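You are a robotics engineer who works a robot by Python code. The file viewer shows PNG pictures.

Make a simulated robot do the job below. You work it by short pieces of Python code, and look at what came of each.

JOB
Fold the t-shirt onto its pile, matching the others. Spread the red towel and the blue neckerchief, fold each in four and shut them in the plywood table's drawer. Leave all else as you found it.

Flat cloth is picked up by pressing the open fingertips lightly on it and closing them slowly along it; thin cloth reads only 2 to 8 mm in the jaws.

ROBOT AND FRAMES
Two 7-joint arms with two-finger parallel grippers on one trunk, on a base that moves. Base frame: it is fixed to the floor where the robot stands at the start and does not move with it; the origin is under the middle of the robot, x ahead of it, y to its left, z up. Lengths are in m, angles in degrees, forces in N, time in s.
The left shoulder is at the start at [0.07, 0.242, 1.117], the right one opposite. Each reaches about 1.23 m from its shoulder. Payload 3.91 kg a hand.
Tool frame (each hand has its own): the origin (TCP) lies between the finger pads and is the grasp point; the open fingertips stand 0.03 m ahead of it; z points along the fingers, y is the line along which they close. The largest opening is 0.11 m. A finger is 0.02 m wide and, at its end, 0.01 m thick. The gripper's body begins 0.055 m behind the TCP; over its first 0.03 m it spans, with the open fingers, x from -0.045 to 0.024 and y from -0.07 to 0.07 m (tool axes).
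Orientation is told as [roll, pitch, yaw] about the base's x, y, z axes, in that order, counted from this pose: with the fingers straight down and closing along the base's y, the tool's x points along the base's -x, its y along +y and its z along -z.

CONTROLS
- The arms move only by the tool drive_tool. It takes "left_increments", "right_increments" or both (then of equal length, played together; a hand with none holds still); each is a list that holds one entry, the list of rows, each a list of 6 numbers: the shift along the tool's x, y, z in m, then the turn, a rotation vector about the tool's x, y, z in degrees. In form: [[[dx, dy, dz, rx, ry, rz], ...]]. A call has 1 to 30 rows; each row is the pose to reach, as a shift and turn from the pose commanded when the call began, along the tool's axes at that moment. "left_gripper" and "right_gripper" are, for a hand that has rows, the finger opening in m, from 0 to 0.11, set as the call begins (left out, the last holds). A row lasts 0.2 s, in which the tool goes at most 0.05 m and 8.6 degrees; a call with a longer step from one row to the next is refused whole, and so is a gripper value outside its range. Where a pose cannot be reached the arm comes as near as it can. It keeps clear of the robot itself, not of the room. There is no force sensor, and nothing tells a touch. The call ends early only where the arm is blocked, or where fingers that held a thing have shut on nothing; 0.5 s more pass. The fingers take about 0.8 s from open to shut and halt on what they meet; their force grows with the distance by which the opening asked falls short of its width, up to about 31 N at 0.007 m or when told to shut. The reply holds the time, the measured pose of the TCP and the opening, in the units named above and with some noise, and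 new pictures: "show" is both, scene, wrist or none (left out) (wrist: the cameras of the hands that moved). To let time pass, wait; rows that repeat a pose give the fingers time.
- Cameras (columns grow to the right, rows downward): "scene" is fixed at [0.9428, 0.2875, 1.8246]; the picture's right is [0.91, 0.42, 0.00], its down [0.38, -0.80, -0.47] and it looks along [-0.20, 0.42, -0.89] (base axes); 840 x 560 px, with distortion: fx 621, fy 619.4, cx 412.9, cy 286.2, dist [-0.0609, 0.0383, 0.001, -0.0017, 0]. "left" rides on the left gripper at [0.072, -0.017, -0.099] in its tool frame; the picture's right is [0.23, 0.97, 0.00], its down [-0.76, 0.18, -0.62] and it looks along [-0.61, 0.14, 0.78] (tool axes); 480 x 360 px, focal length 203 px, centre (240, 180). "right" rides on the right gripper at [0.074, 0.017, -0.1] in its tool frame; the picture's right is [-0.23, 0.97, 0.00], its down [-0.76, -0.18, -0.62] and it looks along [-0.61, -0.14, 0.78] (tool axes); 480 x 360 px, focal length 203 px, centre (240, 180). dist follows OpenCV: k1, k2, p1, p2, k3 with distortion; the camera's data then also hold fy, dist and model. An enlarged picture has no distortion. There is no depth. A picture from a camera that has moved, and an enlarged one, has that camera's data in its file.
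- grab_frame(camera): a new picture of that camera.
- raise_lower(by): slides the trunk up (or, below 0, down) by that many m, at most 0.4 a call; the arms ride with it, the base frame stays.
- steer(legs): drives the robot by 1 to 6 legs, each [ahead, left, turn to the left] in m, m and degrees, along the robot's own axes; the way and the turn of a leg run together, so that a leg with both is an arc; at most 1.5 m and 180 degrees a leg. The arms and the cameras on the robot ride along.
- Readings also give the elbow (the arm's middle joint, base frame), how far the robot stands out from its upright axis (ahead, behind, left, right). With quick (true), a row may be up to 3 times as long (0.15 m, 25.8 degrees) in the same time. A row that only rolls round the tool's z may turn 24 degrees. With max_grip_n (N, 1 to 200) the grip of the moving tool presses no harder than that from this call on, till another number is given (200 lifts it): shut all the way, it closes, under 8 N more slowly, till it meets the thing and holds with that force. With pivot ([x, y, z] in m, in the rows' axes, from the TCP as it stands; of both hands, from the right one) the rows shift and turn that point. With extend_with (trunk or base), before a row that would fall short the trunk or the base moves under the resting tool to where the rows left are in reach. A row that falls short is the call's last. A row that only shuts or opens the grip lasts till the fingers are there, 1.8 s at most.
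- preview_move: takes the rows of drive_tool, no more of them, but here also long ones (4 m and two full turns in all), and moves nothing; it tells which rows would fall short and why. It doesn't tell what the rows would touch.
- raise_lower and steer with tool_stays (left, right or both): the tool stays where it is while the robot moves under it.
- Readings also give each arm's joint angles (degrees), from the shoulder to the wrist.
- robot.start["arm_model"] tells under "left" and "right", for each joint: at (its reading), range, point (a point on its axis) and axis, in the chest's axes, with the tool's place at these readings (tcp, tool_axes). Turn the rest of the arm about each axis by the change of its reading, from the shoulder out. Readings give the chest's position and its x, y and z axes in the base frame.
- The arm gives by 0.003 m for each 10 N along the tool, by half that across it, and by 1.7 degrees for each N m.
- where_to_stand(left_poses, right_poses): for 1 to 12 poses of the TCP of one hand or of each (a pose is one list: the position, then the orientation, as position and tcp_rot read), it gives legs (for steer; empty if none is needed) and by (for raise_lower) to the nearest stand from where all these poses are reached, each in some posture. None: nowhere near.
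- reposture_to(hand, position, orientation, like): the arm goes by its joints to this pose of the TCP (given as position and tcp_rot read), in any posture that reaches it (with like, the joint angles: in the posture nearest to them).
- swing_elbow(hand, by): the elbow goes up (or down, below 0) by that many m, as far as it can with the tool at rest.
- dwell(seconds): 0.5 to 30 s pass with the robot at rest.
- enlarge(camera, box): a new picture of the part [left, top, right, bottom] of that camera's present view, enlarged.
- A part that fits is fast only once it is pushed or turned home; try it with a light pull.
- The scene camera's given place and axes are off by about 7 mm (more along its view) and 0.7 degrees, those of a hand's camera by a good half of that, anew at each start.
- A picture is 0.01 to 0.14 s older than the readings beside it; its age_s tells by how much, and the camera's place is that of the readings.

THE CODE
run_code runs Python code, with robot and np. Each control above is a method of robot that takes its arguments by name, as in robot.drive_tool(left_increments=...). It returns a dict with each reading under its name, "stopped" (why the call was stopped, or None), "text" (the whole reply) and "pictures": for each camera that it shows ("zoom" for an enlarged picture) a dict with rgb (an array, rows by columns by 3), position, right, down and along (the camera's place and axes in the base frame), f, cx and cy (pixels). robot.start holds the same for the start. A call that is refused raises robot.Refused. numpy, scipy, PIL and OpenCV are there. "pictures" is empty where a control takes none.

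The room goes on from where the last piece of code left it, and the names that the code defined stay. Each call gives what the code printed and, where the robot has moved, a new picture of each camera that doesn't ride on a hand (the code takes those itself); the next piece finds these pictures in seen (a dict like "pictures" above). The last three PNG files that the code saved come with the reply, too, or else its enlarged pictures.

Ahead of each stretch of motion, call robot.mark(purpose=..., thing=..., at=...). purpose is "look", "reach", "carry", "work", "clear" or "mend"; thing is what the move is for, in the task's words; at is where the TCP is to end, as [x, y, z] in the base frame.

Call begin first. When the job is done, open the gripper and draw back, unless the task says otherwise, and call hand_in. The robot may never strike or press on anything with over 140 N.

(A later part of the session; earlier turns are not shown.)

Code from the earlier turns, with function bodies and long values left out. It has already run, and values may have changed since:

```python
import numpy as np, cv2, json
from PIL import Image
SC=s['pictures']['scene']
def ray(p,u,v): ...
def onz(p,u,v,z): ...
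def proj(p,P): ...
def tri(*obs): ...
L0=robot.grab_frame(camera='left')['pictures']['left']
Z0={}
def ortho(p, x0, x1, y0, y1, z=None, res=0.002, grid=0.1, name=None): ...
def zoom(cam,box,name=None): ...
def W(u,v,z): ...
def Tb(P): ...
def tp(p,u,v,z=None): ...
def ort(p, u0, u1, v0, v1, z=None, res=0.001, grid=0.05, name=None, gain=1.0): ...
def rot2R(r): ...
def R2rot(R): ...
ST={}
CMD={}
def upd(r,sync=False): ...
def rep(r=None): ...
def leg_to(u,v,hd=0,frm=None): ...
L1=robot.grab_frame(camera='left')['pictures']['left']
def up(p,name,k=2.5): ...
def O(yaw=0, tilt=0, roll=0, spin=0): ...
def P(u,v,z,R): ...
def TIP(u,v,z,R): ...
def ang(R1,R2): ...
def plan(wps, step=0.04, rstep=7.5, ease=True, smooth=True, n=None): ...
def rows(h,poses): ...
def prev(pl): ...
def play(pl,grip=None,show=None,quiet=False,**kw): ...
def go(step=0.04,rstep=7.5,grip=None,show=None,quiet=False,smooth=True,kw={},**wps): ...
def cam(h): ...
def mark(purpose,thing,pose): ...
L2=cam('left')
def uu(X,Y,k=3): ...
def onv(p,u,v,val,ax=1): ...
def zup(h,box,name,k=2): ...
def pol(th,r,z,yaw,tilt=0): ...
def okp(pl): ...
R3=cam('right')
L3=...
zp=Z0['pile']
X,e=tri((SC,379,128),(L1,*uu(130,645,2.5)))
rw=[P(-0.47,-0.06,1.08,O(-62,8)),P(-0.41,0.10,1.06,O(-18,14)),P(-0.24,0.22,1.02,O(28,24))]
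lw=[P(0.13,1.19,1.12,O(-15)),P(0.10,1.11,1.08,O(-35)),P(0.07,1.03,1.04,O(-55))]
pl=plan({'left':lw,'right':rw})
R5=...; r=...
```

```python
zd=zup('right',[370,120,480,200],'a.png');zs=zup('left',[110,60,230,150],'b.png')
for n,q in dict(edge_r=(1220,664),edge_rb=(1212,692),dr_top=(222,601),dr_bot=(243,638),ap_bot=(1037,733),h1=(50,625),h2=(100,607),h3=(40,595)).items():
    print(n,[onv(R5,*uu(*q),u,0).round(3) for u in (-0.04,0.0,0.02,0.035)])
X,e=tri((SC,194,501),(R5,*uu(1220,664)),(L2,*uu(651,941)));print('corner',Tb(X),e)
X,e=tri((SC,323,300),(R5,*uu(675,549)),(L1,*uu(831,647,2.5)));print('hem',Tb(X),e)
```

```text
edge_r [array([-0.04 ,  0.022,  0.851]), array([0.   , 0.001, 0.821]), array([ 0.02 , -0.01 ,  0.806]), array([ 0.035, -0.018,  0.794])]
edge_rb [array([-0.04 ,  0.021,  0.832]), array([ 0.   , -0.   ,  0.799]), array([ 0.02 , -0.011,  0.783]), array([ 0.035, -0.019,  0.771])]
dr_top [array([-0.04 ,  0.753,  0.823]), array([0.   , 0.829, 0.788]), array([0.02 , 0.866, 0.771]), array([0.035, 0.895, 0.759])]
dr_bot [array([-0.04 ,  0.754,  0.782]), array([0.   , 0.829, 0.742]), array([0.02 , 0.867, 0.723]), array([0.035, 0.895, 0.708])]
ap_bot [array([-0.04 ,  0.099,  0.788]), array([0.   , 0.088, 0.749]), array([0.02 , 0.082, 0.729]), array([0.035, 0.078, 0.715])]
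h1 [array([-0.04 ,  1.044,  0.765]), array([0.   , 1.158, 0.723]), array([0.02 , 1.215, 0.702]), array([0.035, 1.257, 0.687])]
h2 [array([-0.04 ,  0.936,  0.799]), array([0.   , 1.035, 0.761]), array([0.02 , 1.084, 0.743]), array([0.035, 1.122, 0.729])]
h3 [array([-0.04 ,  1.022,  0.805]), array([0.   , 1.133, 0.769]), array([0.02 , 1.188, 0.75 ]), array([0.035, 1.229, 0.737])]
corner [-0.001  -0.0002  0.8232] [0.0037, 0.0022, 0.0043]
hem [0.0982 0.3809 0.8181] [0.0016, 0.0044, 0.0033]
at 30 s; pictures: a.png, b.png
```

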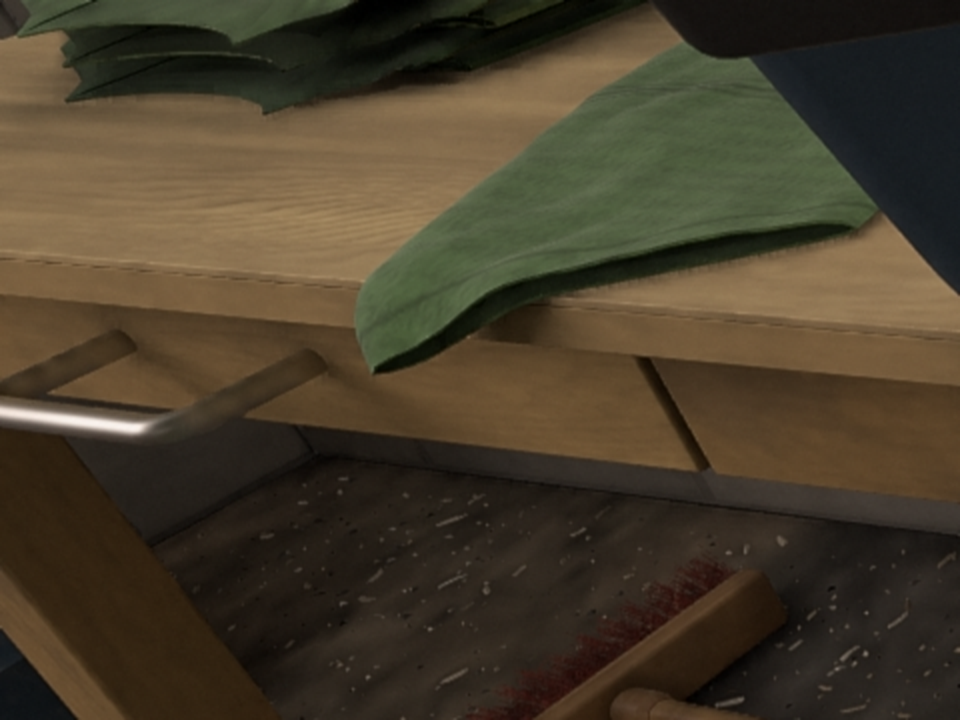

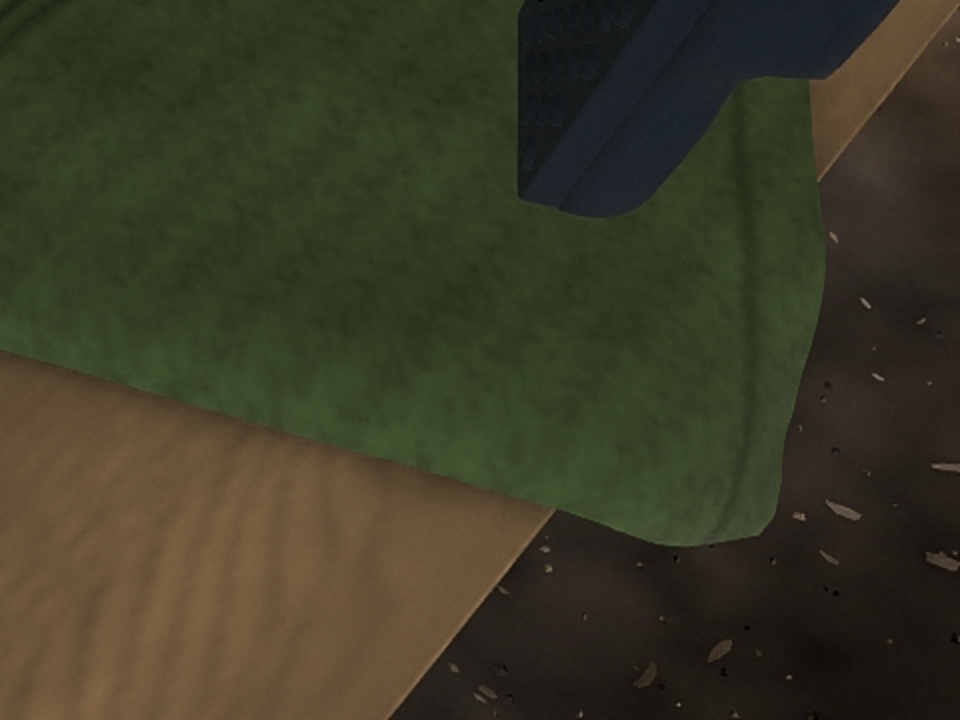

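```python
gR=(0.112,0.402);gL=(0.037,0.954)
rw=[P(-0.05,0.32,0.98,O(62,10)),P(0.085,0.39,0.92,O(88,0)),P(*gR,0.885,O(90))]
lw=[P(0.06,1.0,1.0,O(-95)),P(0.042,0.962,0.93,O(-142)),P(*gL,0.885,O(-150))]
pl=plan({'left':lw,'right':rw})
if okp(pl):
    mark('reach','t-shirt',rw[-1])
    r=play(pl,grip=0.05)
    R6=cam('right');up(R6,'a.png',2);L5=cam('left');up(L5,'b.png',2)
    a=ort(R6,0.0,0.25,0.3,0.55,z=0.818,res=0.0005,grid=0.02);b=ort(L5,-0.08,0.17,0.83,1.08,z=0.818,res=0.0005,grid=0.02)
    Image.fromarray(np.hstack([a,b])).save('c.png')
```

```text
PREVIEW 14 rows: every row is in reach
left [0.0371 0.9541 0.8843] rot [  -0.1   -0.1 -150. ] w 0.0501 err [ 0.0001  0.0001 -0.0007] elb [0.01 1.4  1.31] [-52.1, 128.3, 41.3, 142.1, 90.7, -62.0, -57.5]
right [0.113  0.4011 0.8853] rot [-0.1 -0.1 90. ] w 0.0497 err [ 0.001  -0.0009  0.0003] elb [-0.27  0.08  1.12] [91.6, 61.2, -96.0, 118.1, 88.1, -85.1, -45.1]
t 32.8 base [-0.4859  0.8355] -12.1 chest z 1.1165 out [0.74, 0.27, 0.74, 0.78] stopped None
at 33 s; pictures: scene, a.png, b.png, c.png
```

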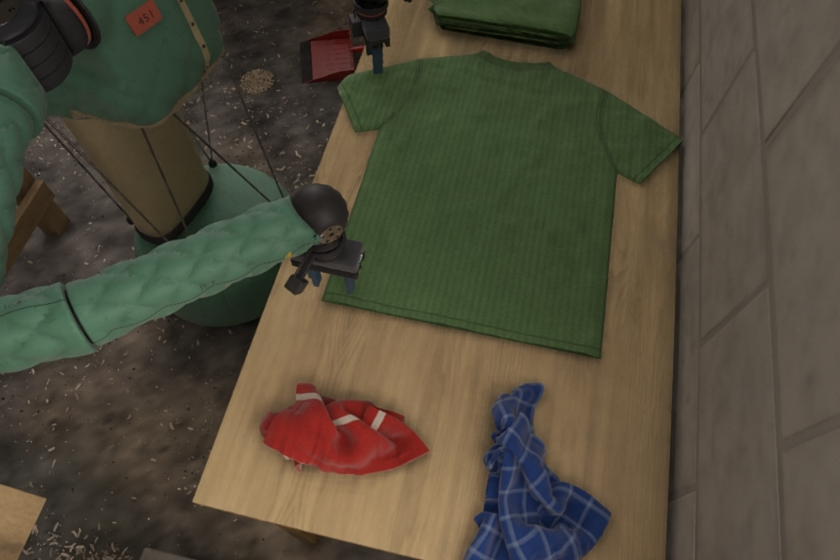

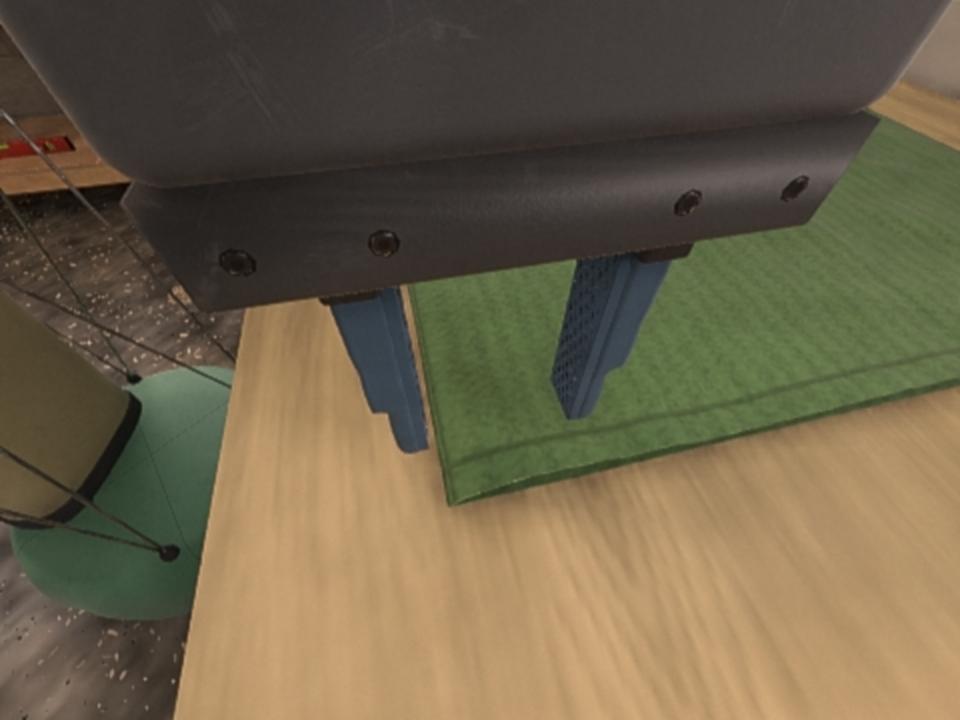

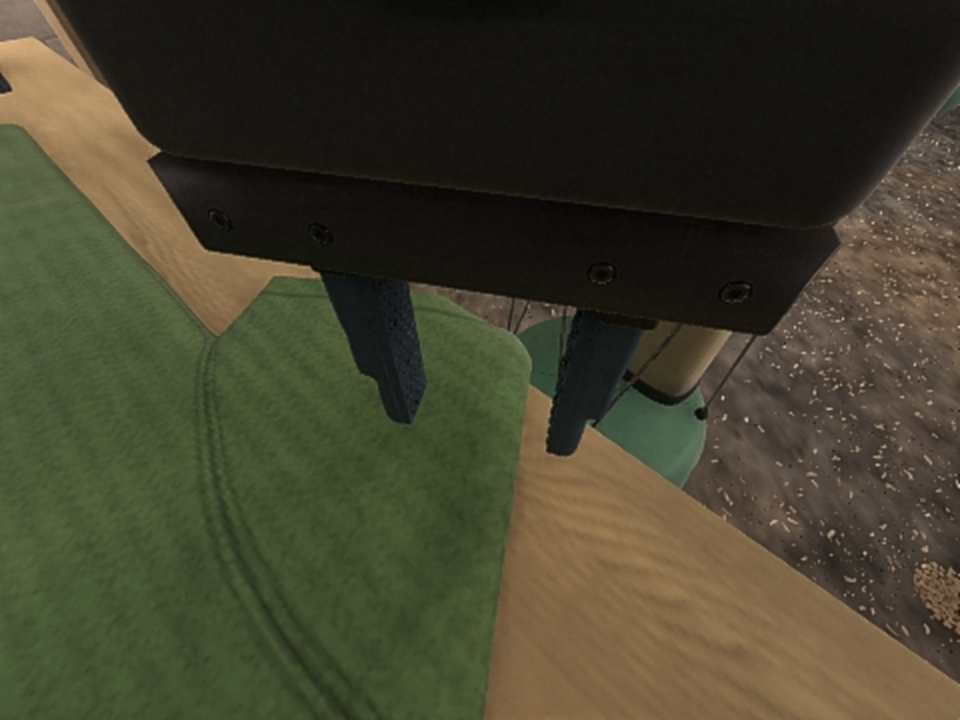

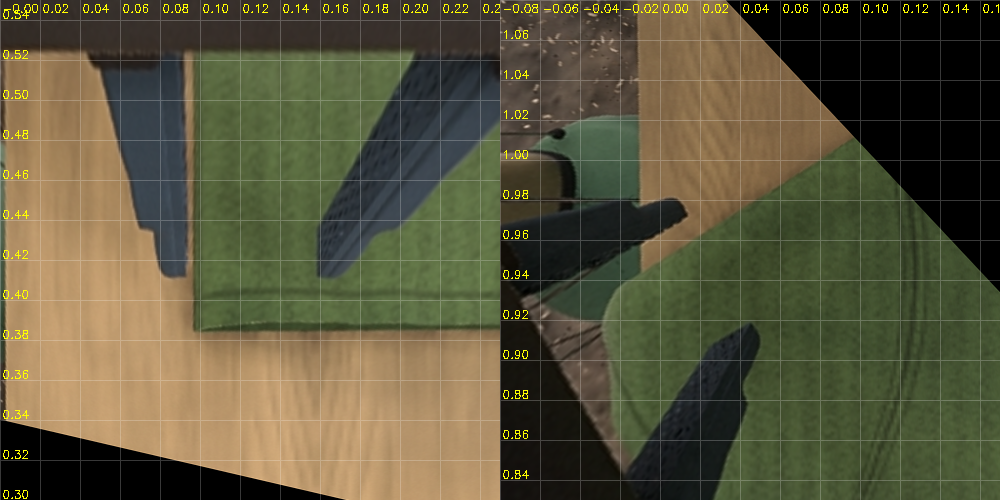

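```python
gL=(0.035,0.959)
mark('reach','t-shirt',P(*gR,0.843,O(90)))
r=go(step=0.012,left=[P(*gL,0.843,O(-150))],right=[P(*gR,0.843,O(90))])
a=cam('right');b=cam('left')
def two(name='a.png',k=2,pics=None):
    ps=pics or [cam('left'),cam('right')]
    Image.fromarray(np.hstack([np.rot90(p['rgb'],2)[90:] for p in ps])).resize((int(960*k),int(270*k)),Image.LANCZOS).save(name);return ps
two();
```

```text
left [0.0358 0.9578 0.8509] rot [   1.1    0.  -149.9] w 0.05 err [ 0.0008 -0.0012  0.0079] elb [0.02 1.38 1.32] [-52.9, 130.5, 36.0, 141.7, 85.4, -56.3, -55.3]
right [0.1126 0.4005 0.8507] rot [-0.9  0.1 89.8] w 0.0491 err [ 0.0006 -0.0015  0.0077] elb [-0.27  0.08  1.11] [88.9, 60.9, -97.0, 117.5, 84.8, -82.4, -44.8]
t 34.1 base [-0.486   0.8354] -12.1 chest z 1.1167 out [0.73, 0.27, 0.73, 0.78] stopped None
at 36 s; pictures: scene, a.png
```

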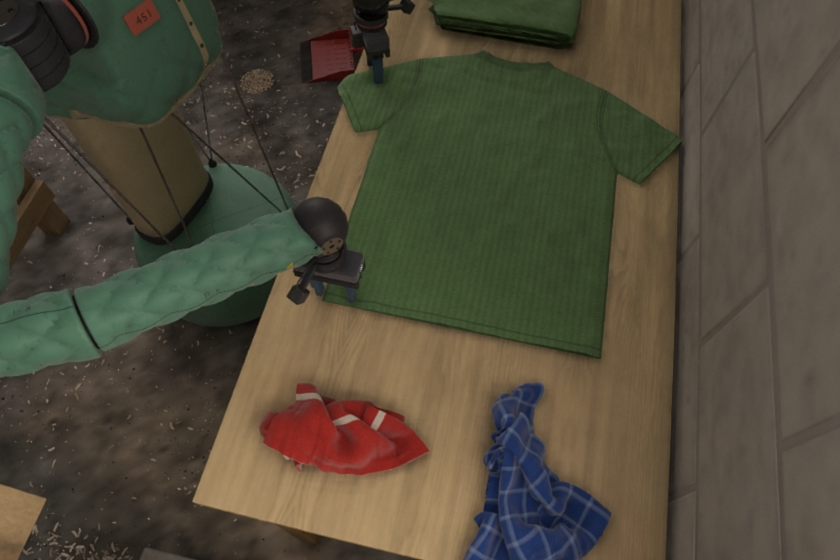

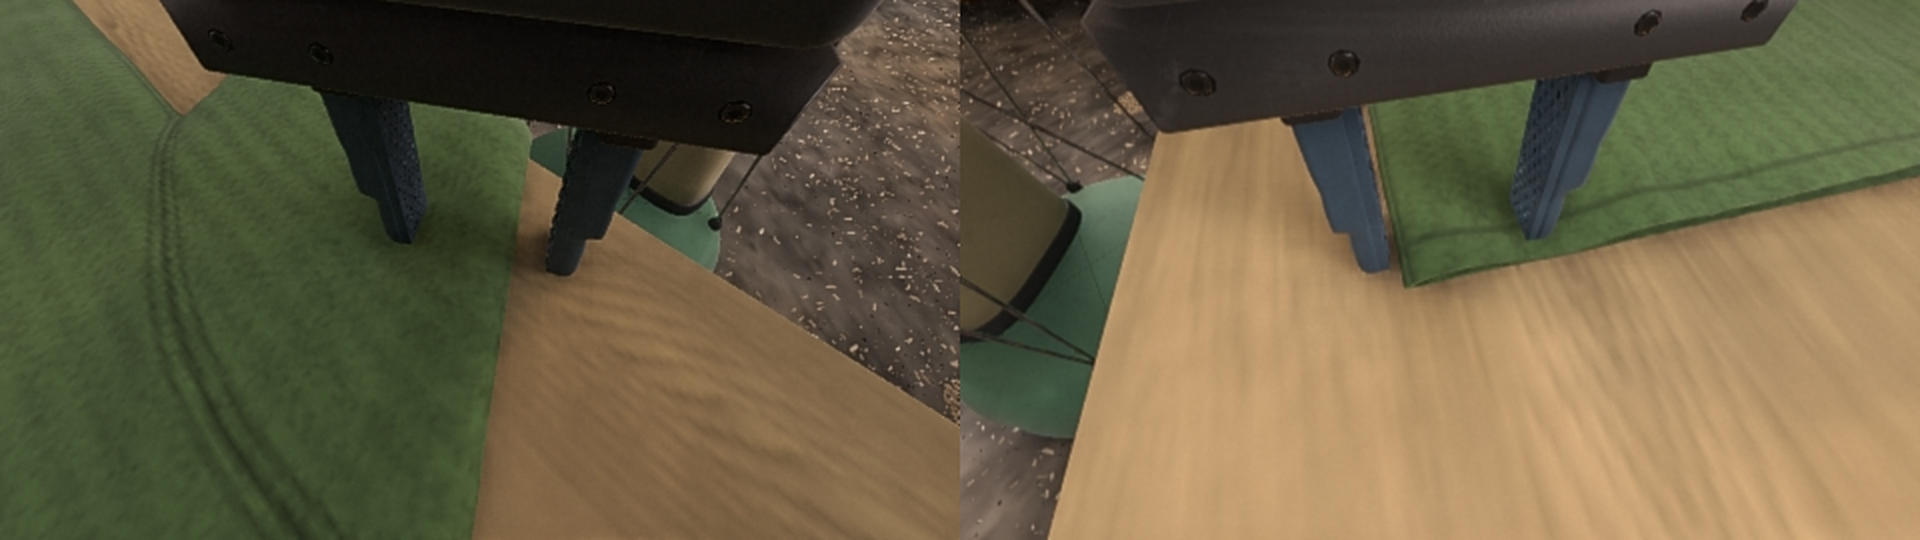

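```python
TZ=0.818
mark('work','t-shirt',P(*gR,0.849,O(90)))
r=go(left=[P(*gL,0.849,O(-150))],right=[P(*gR,0.849,O(90))])
def hold(hs,n=1): return {h:[CMD[h]]*n for h in hs}
r=play(hold(['left','right']),grip=0.0,max_grip_n=7.5)
two();
```

```text
left [0.0361 0.9578 0.8513] rot [   0.7   -0.2 -150. ] w 0.0501 err [ 0.0011 -0.0012  0.0023] elb [0.02 1.38 1.32] [-52.6, 130.6, 36.0, 141.7, 86.2, -56.5, -55.8]
right [0.1134 0.4005 0.8511] rot [-0.5  0.  89.8] w 0.0494 err [ 0.0014 -0.0015  0.0021] elb [-0.27  0.08  1.11] [89.0, 60.9, -96.9, 117.5, 85.3, -82.8, -44.9]
t 36.1 base [-0.4859  0.8355] -12.1 chest z 1.1154 out [0.74, 0.27, 0.73, 0.78] stopped None
left [0.0366 0.9581 0.8518] rot [   0.4    0.1 -150.1] w 0.006 err [ 0.0016 -0.0009  0.0028] elb [0.02 1.38 1.32] [-52.4, 130.9, 35.8, 141.8, 86.1, -56.7, -55.5]
right [0.1129 0.4016 0.8514] rot [-0.2  0.1 89.9] w 0.0048 err [ 0.0009 -0.0004  0.0024] elb [-0.27  0.08  1.11] [88.9, 60.8, -96.7, 117.6, 85.3, -83.2, -44.7]
t 39.9 base [-0.4859  0.8355] -12.1 chest z 1.1159 out [0.74, 0.27, 0.73, 0.78] stopped None
at 40 s; pictures: scene, a.png
```

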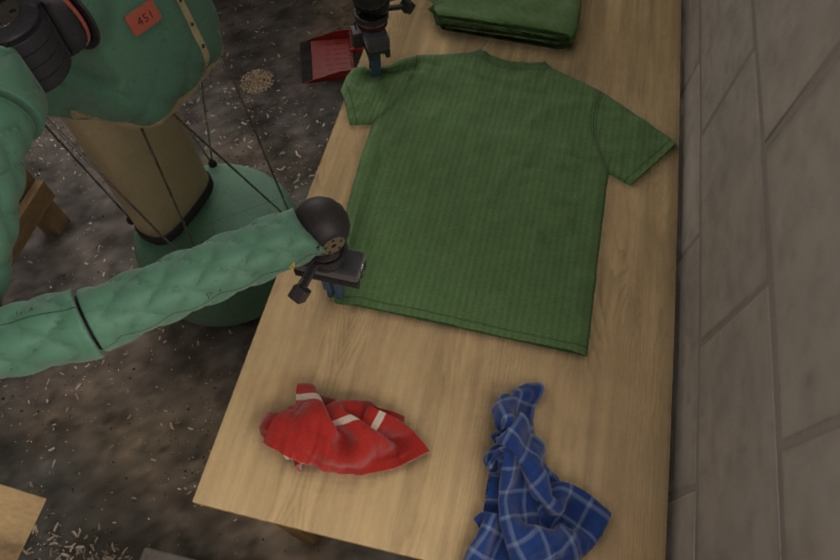

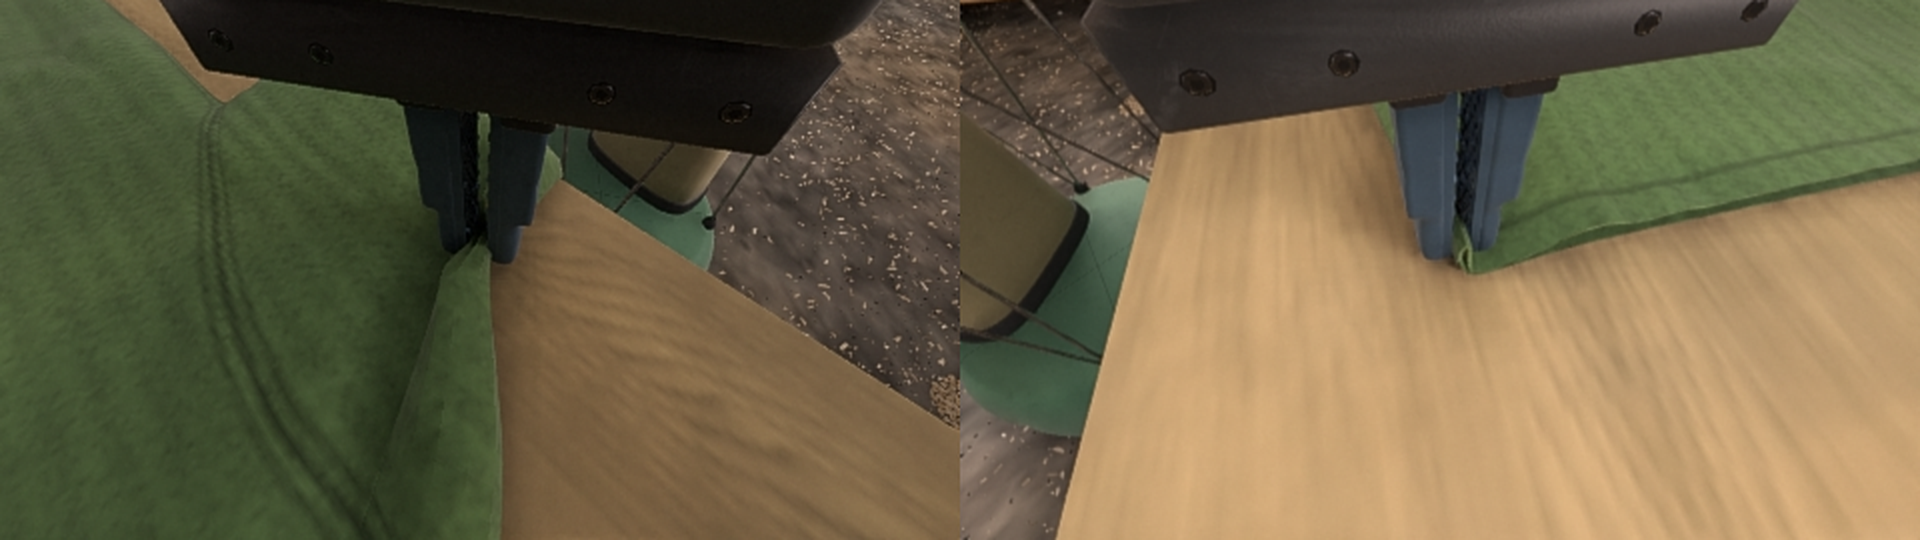

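```python
def scene(): return cam('scene')
S1=scene();ort(S1,-0.1,0.8,0.3,1.2,z=0.821,res=0.001,name='o.png',gain=1.2);
zup('left',[200,90,280,150],'a.png',1);zup('right',[200,90,280,150],'b.png',1);
```

```text
at 40 s; pictures: o.png, a.png, b.png
```

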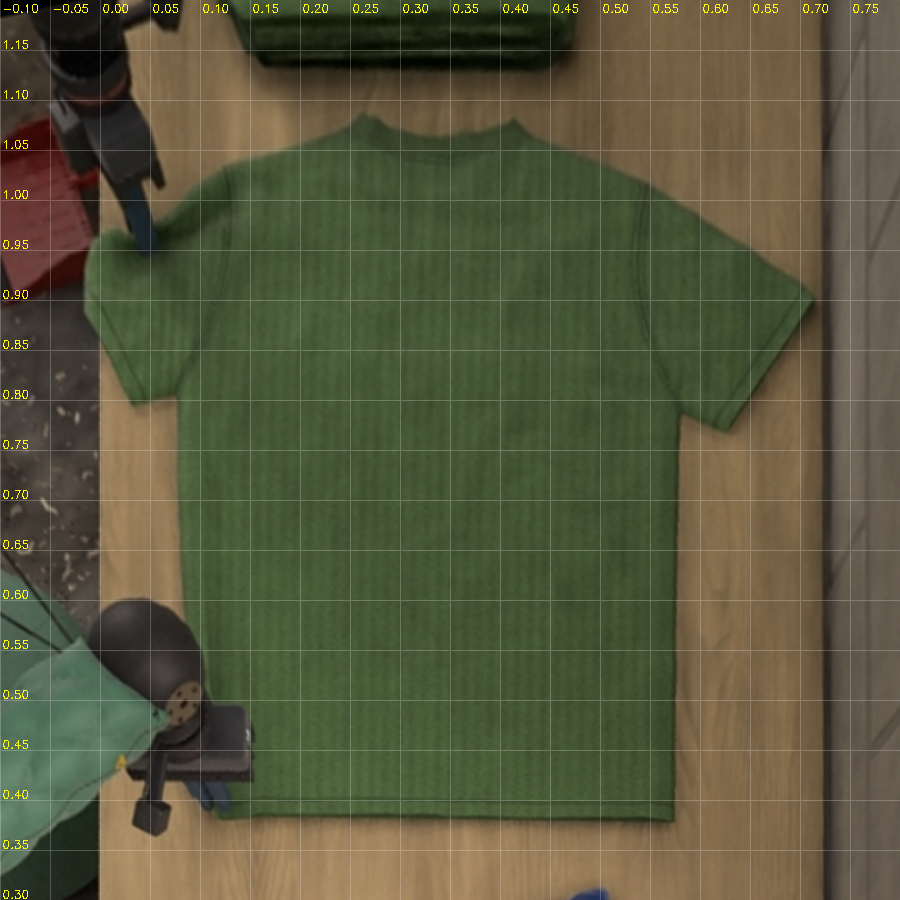

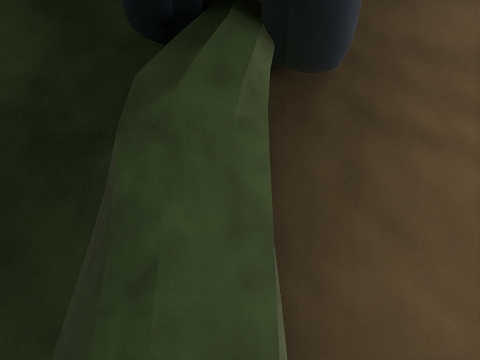

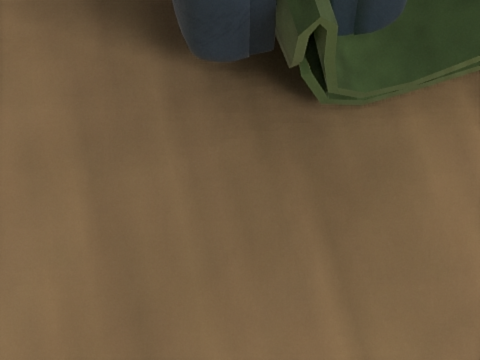

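```python
def tipnow(h): p,R=CMD[h];return Tb(p+0.03*R[:,2])
def arc(a,b,H,oris,n=8,bulge=0.55):
    # fingertip path from a to b (table frame) over height H; oris(s)->R
    out=[]
    for s_ in np.linspace(0,1,n+1)[1:]:
        th=np.pi*s_
        x=(1-bulge)*s_+bulge*(1-np.cos(th))/2
        z=(1-bulge)*(1-abs(2*s_-1)**1.5)+bulge*np.sin(th)
        p=np.array(a)+(np.array(b)-np.array(a))*x;p[2]+=z*(H-(a[2]+b[2])/2+TZ)
        out.append(TIP(*p,oris(s_)))
    return out
aR=tipnow('right');aL=tipnow('left')
rw=arc(aR,(0.253,0.399,0.843),0.070,lambda s:O(90,0,32*s**1.5))
lw=arc(aL,(0.362,0.951,0.845),0.150,lambda s:O(-150+118*s,0,-25*s**2))
pl=plan({'left':lw,'right':rw},step=0.03)
if okp(pl):
    mark('work','t-shirt',lw[-1])
    r=play(pl,grip=0.0,max_grip_n=20)
    two();S2=scene();ort(S2,-0.1,0.8,0.3,1.2,z=0.825,res=0.001,name='o.png',gain=1.2);
```

```text
PREVIEW 18 rows: every row is in reach
left [0.3696 0.9625 0.8714] rot [-25.2   0.  -32.1] w 0.0035 err [ 0.0008  0.0008 -0.0008] elb [0.07 1.33 1.28] [-61.7, 136.1, 39.8, 93.1, 140.1, -57.3, -0.6]
right [0.2696 0.3981 0.8684] rot [31.8  0.2 89.8] w 0.0038 err [ 0.0007 -0.0009 -0.    ] elb [-0.09  0.2   1.13] [93.2, 37.7, -103.6, 79.3, 109.6, -106.5, -60.2]
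t 44.8 base [-0.4859  0.8355] -12.1 chest z 1.1151 out [0.99, 0.27, 0.7, 0.64] stopped None
at 45 s; pictures: scene, a.png, o.png
```

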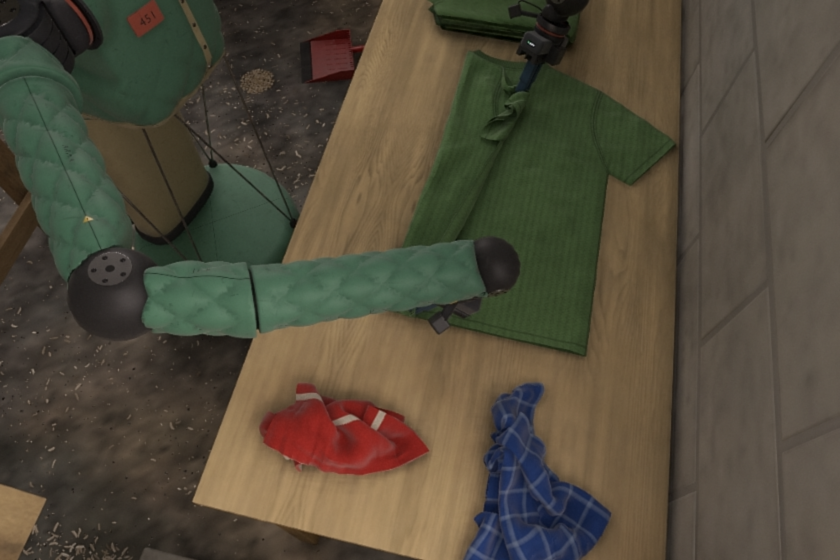

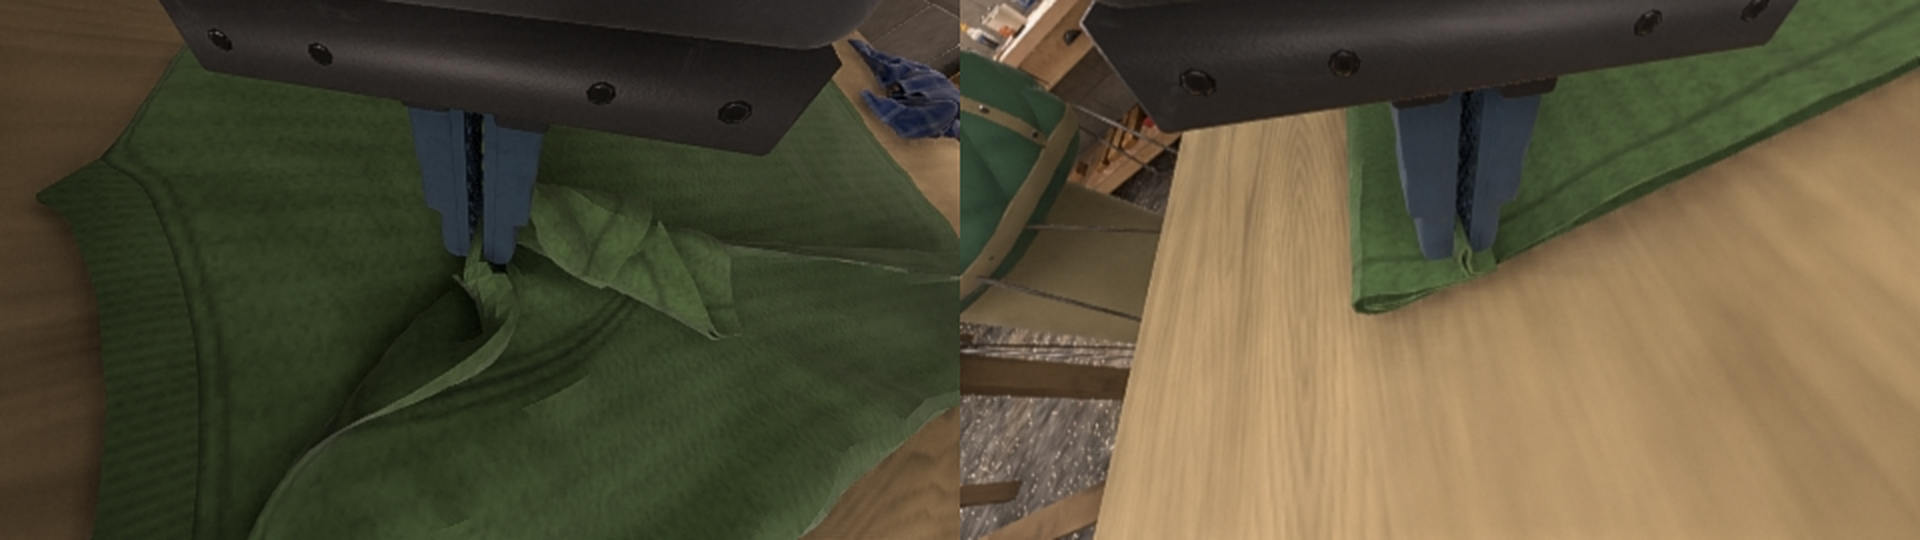

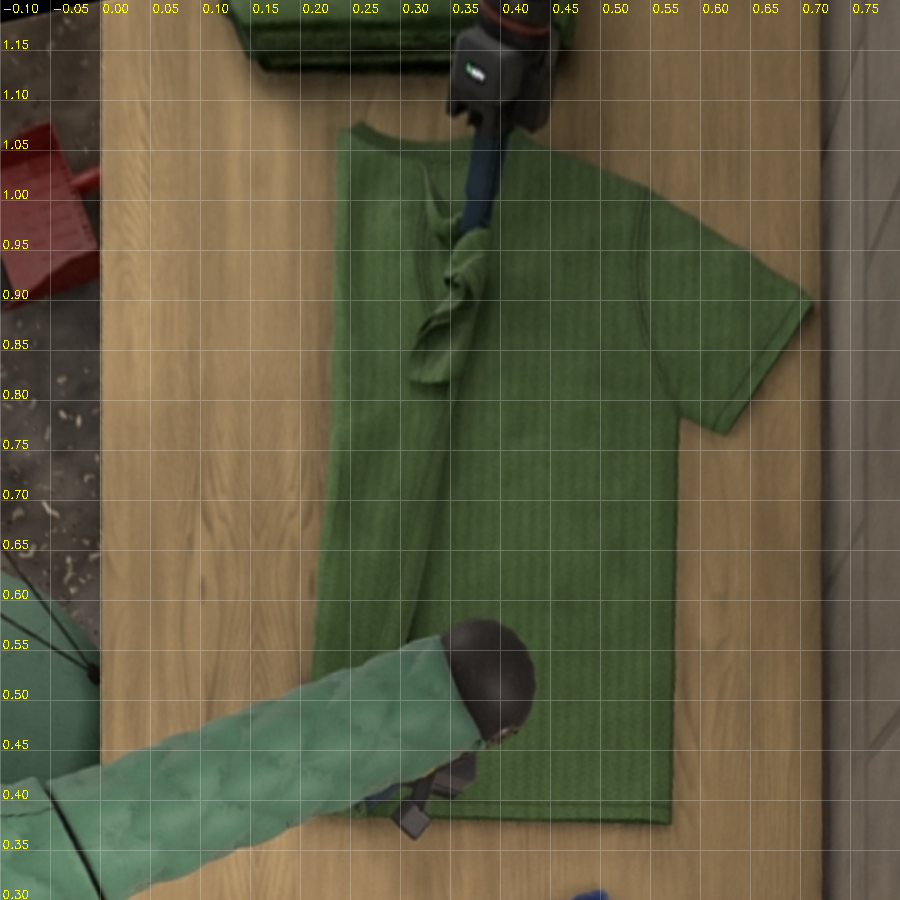

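```python
z1=zoom('scene',[400,30,620,177],'a.png');z2=zoom('scene',[360,130,580,277],'b.png')
Lc=cam('left');Rc=cam('right')
a=ort(Rc,0.1,0.45,0.3,0.6,z=0.826,res=0.0006,grid=0.02);Image.fromarray(a).save('c.png')
```

```text
at 45 s; pictures: a.png, b.png, c.png
```

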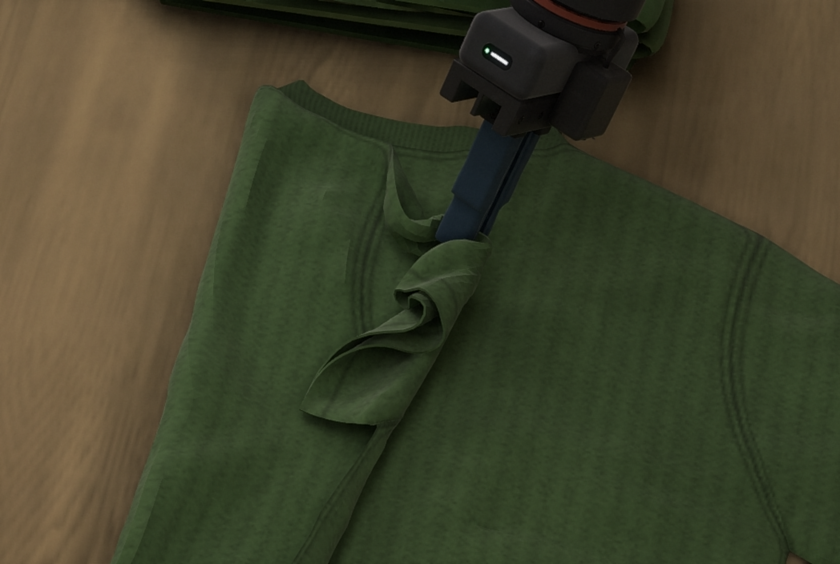

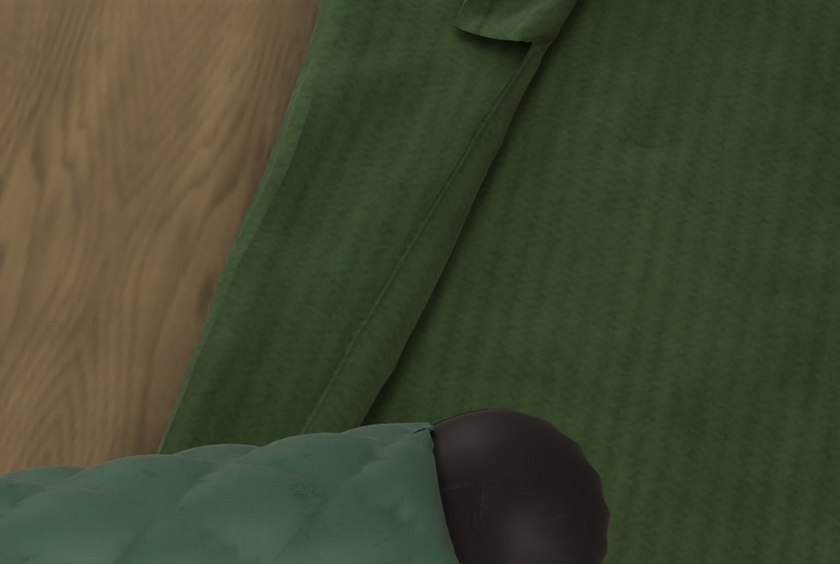

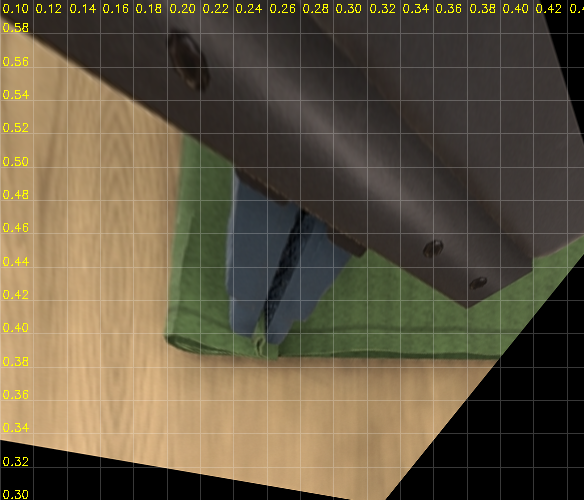

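```python
lw=[TIP(0.315,0.953,0.900,O(-45,0,-15)),TIP(0.245,0.956,0.942,O(-70,0,-5)),TIP(0.18,0.96,0.942,O(-92)),TIP(0.15,0.962,0.928,O(-100))]
rw=[TIP(0.235,0.399,0.862,O(90,0,22)),TIP(0.21,0.399,0.872,O(90,0,12)),TIP(0.18,0.399,0.870,O(90,0,5)),TIP(0.163,0.399,0.862,O(90))]
mark('mend','t-shirt',lw[-1])
r=go(step=0.03,left=lw,right=rw)
two();S2=scene();ort(S2,-0.1,0.8,0.3,1.2,z=0.825,res=0.001,name='o.png',gain=1.2);z1=zoom('scene',[350,0,620,180],'b.png')
```

```text
left [0.1505 0.9617 0.9585] rot [   0.2   -0.2 -100.1] w 0.0034 err [ 0.0005 -0.0003  0.0005] elb [-0.02  1.38  1.38] [-41.0, 132.3, 35.7, 129.0, 107.1, -60.9, -26.3]
right [0.1635 0.3976 0.8923] rot [-0.1 -0.2 89.9] w 0.0038 err [ 0.0005 -0.0014  0.0003] elb [-0.24  0.09  1.14] [95.7, 56.9, -100.1, 111.4, 90.6, -83.3, -47.8]
t 49.0 base [-0.4859  0.8355] -12.1 chest z 1.1158 out [0.78, 0.27, 0.72, 0.76] stopped None
at 49 s; pictures: scene, a.png, o.png, b.png
```

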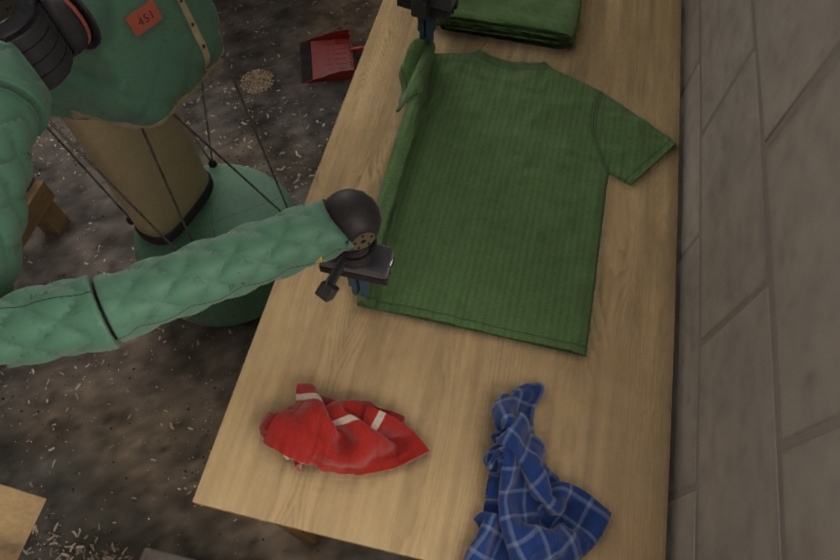

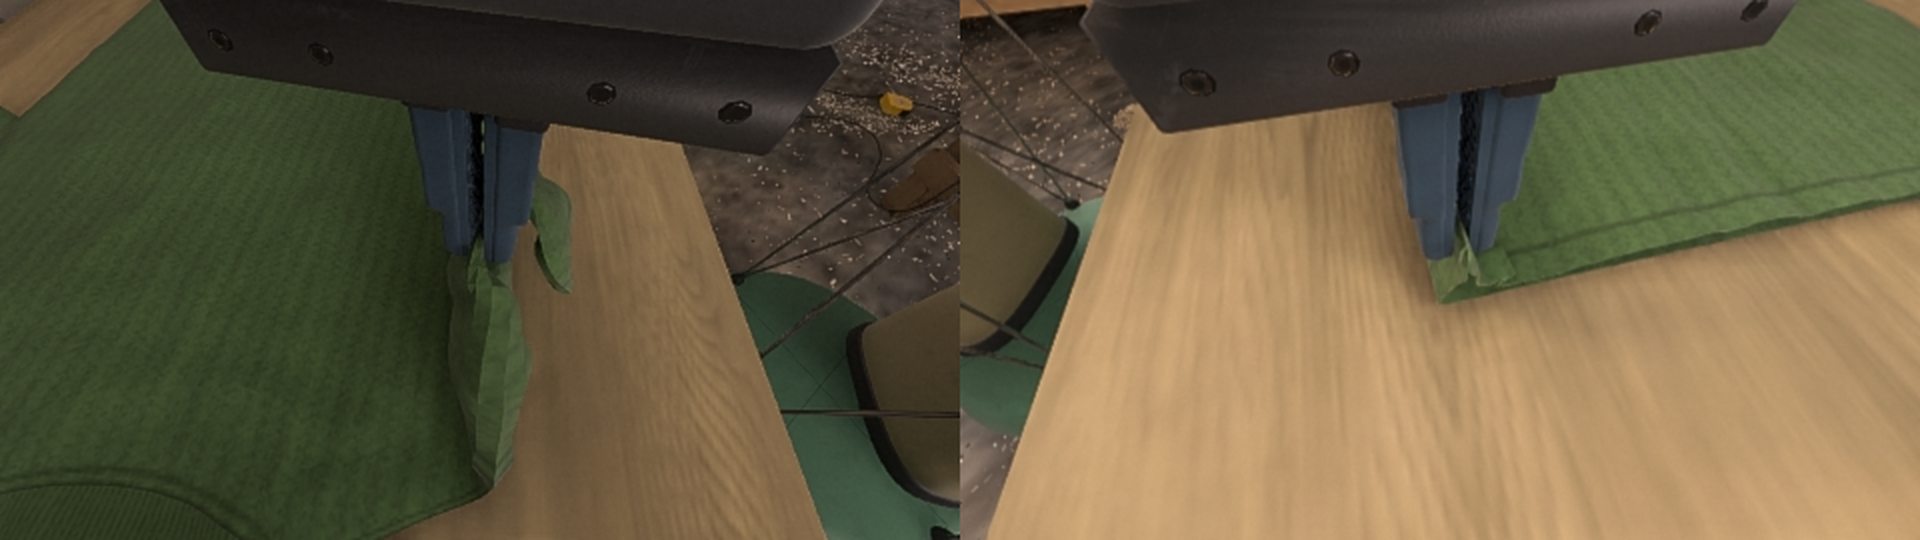

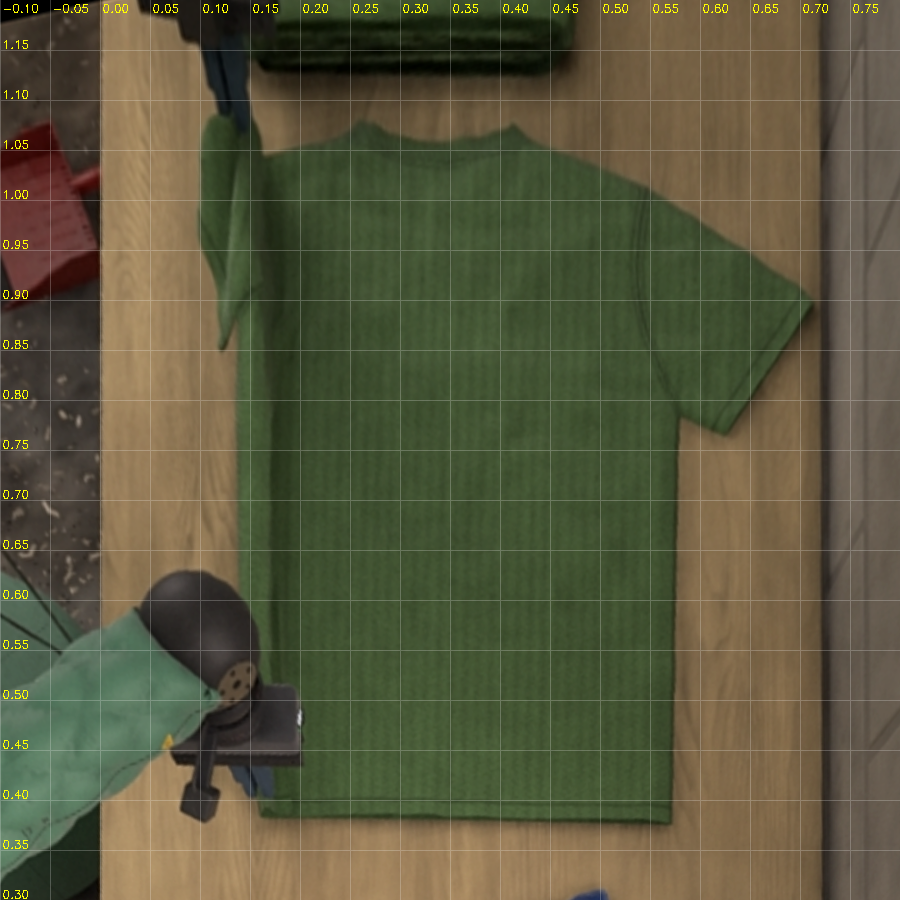

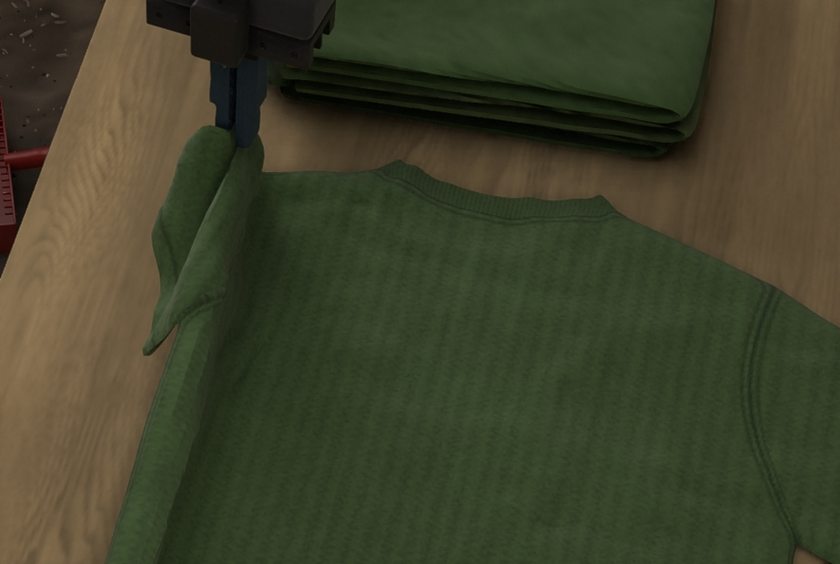

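```python
lw=[TIP(0.185,0.96,0.938,O(-92)),TIP(0.228,0.958,0.926,O(-80,0,-6)),TIP(0.268,0.957,0.900,O(-66,0,-14)),TIP(0.303,0.956,0.868,O(-54,0,-22)),TIP(0.325,0.956,0.846,O(-46,0,-27))]
rw=[TIP(0.180,0.399,0.868,O(90,0,5)),TIP(0.197,0.399,0.866,O(90,0,12)),TIP(0.211,0.399,0.859,O(90,0,20)),TIP(0.223,0.399,0.850,O(90,0,27)),TIP(0.230,0.399,0.843,O(90,0,32))]
mark('work','t-shirt',lw[-1])
r=go(step=0.025,left=lw,right=rw)
two();S2=scene();ort(S2,-0.1,0.8,0.3,1.2,z=0.825,res=0.001,name='o.png',gain=1.2);z1=zoom('scene',[350,0,620,180],'b.png')
```

```text
left [0.3351 0.966  0.872 ] rot [-27.   -0.1 -46.2] w 0.0034 err [ 0.0003  0.0005 -0.0007] elb [0.07 1.34 1.28] [-61.6, 135.4, 40.2, 95.5, 139.9, -62.5, -12.0]
right [0.2466 0.398  0.8686] rot [32.   0.1 89.9] w 0.0038 err [ 0.0007 -0.001   0.0002] elb [-0.11  0.18  1.13] [92.9, 40.0, -103.0, 83.2, 109.6, -106.4, -58.4]
t 51.5 base [-0.4859  0.8355] -12.1 chest z 1.1161 out [0.97, 0.27, 0.71, 0.65] stopped None
at 52 s; pictures: scene, a.png, o.png, b.png
```

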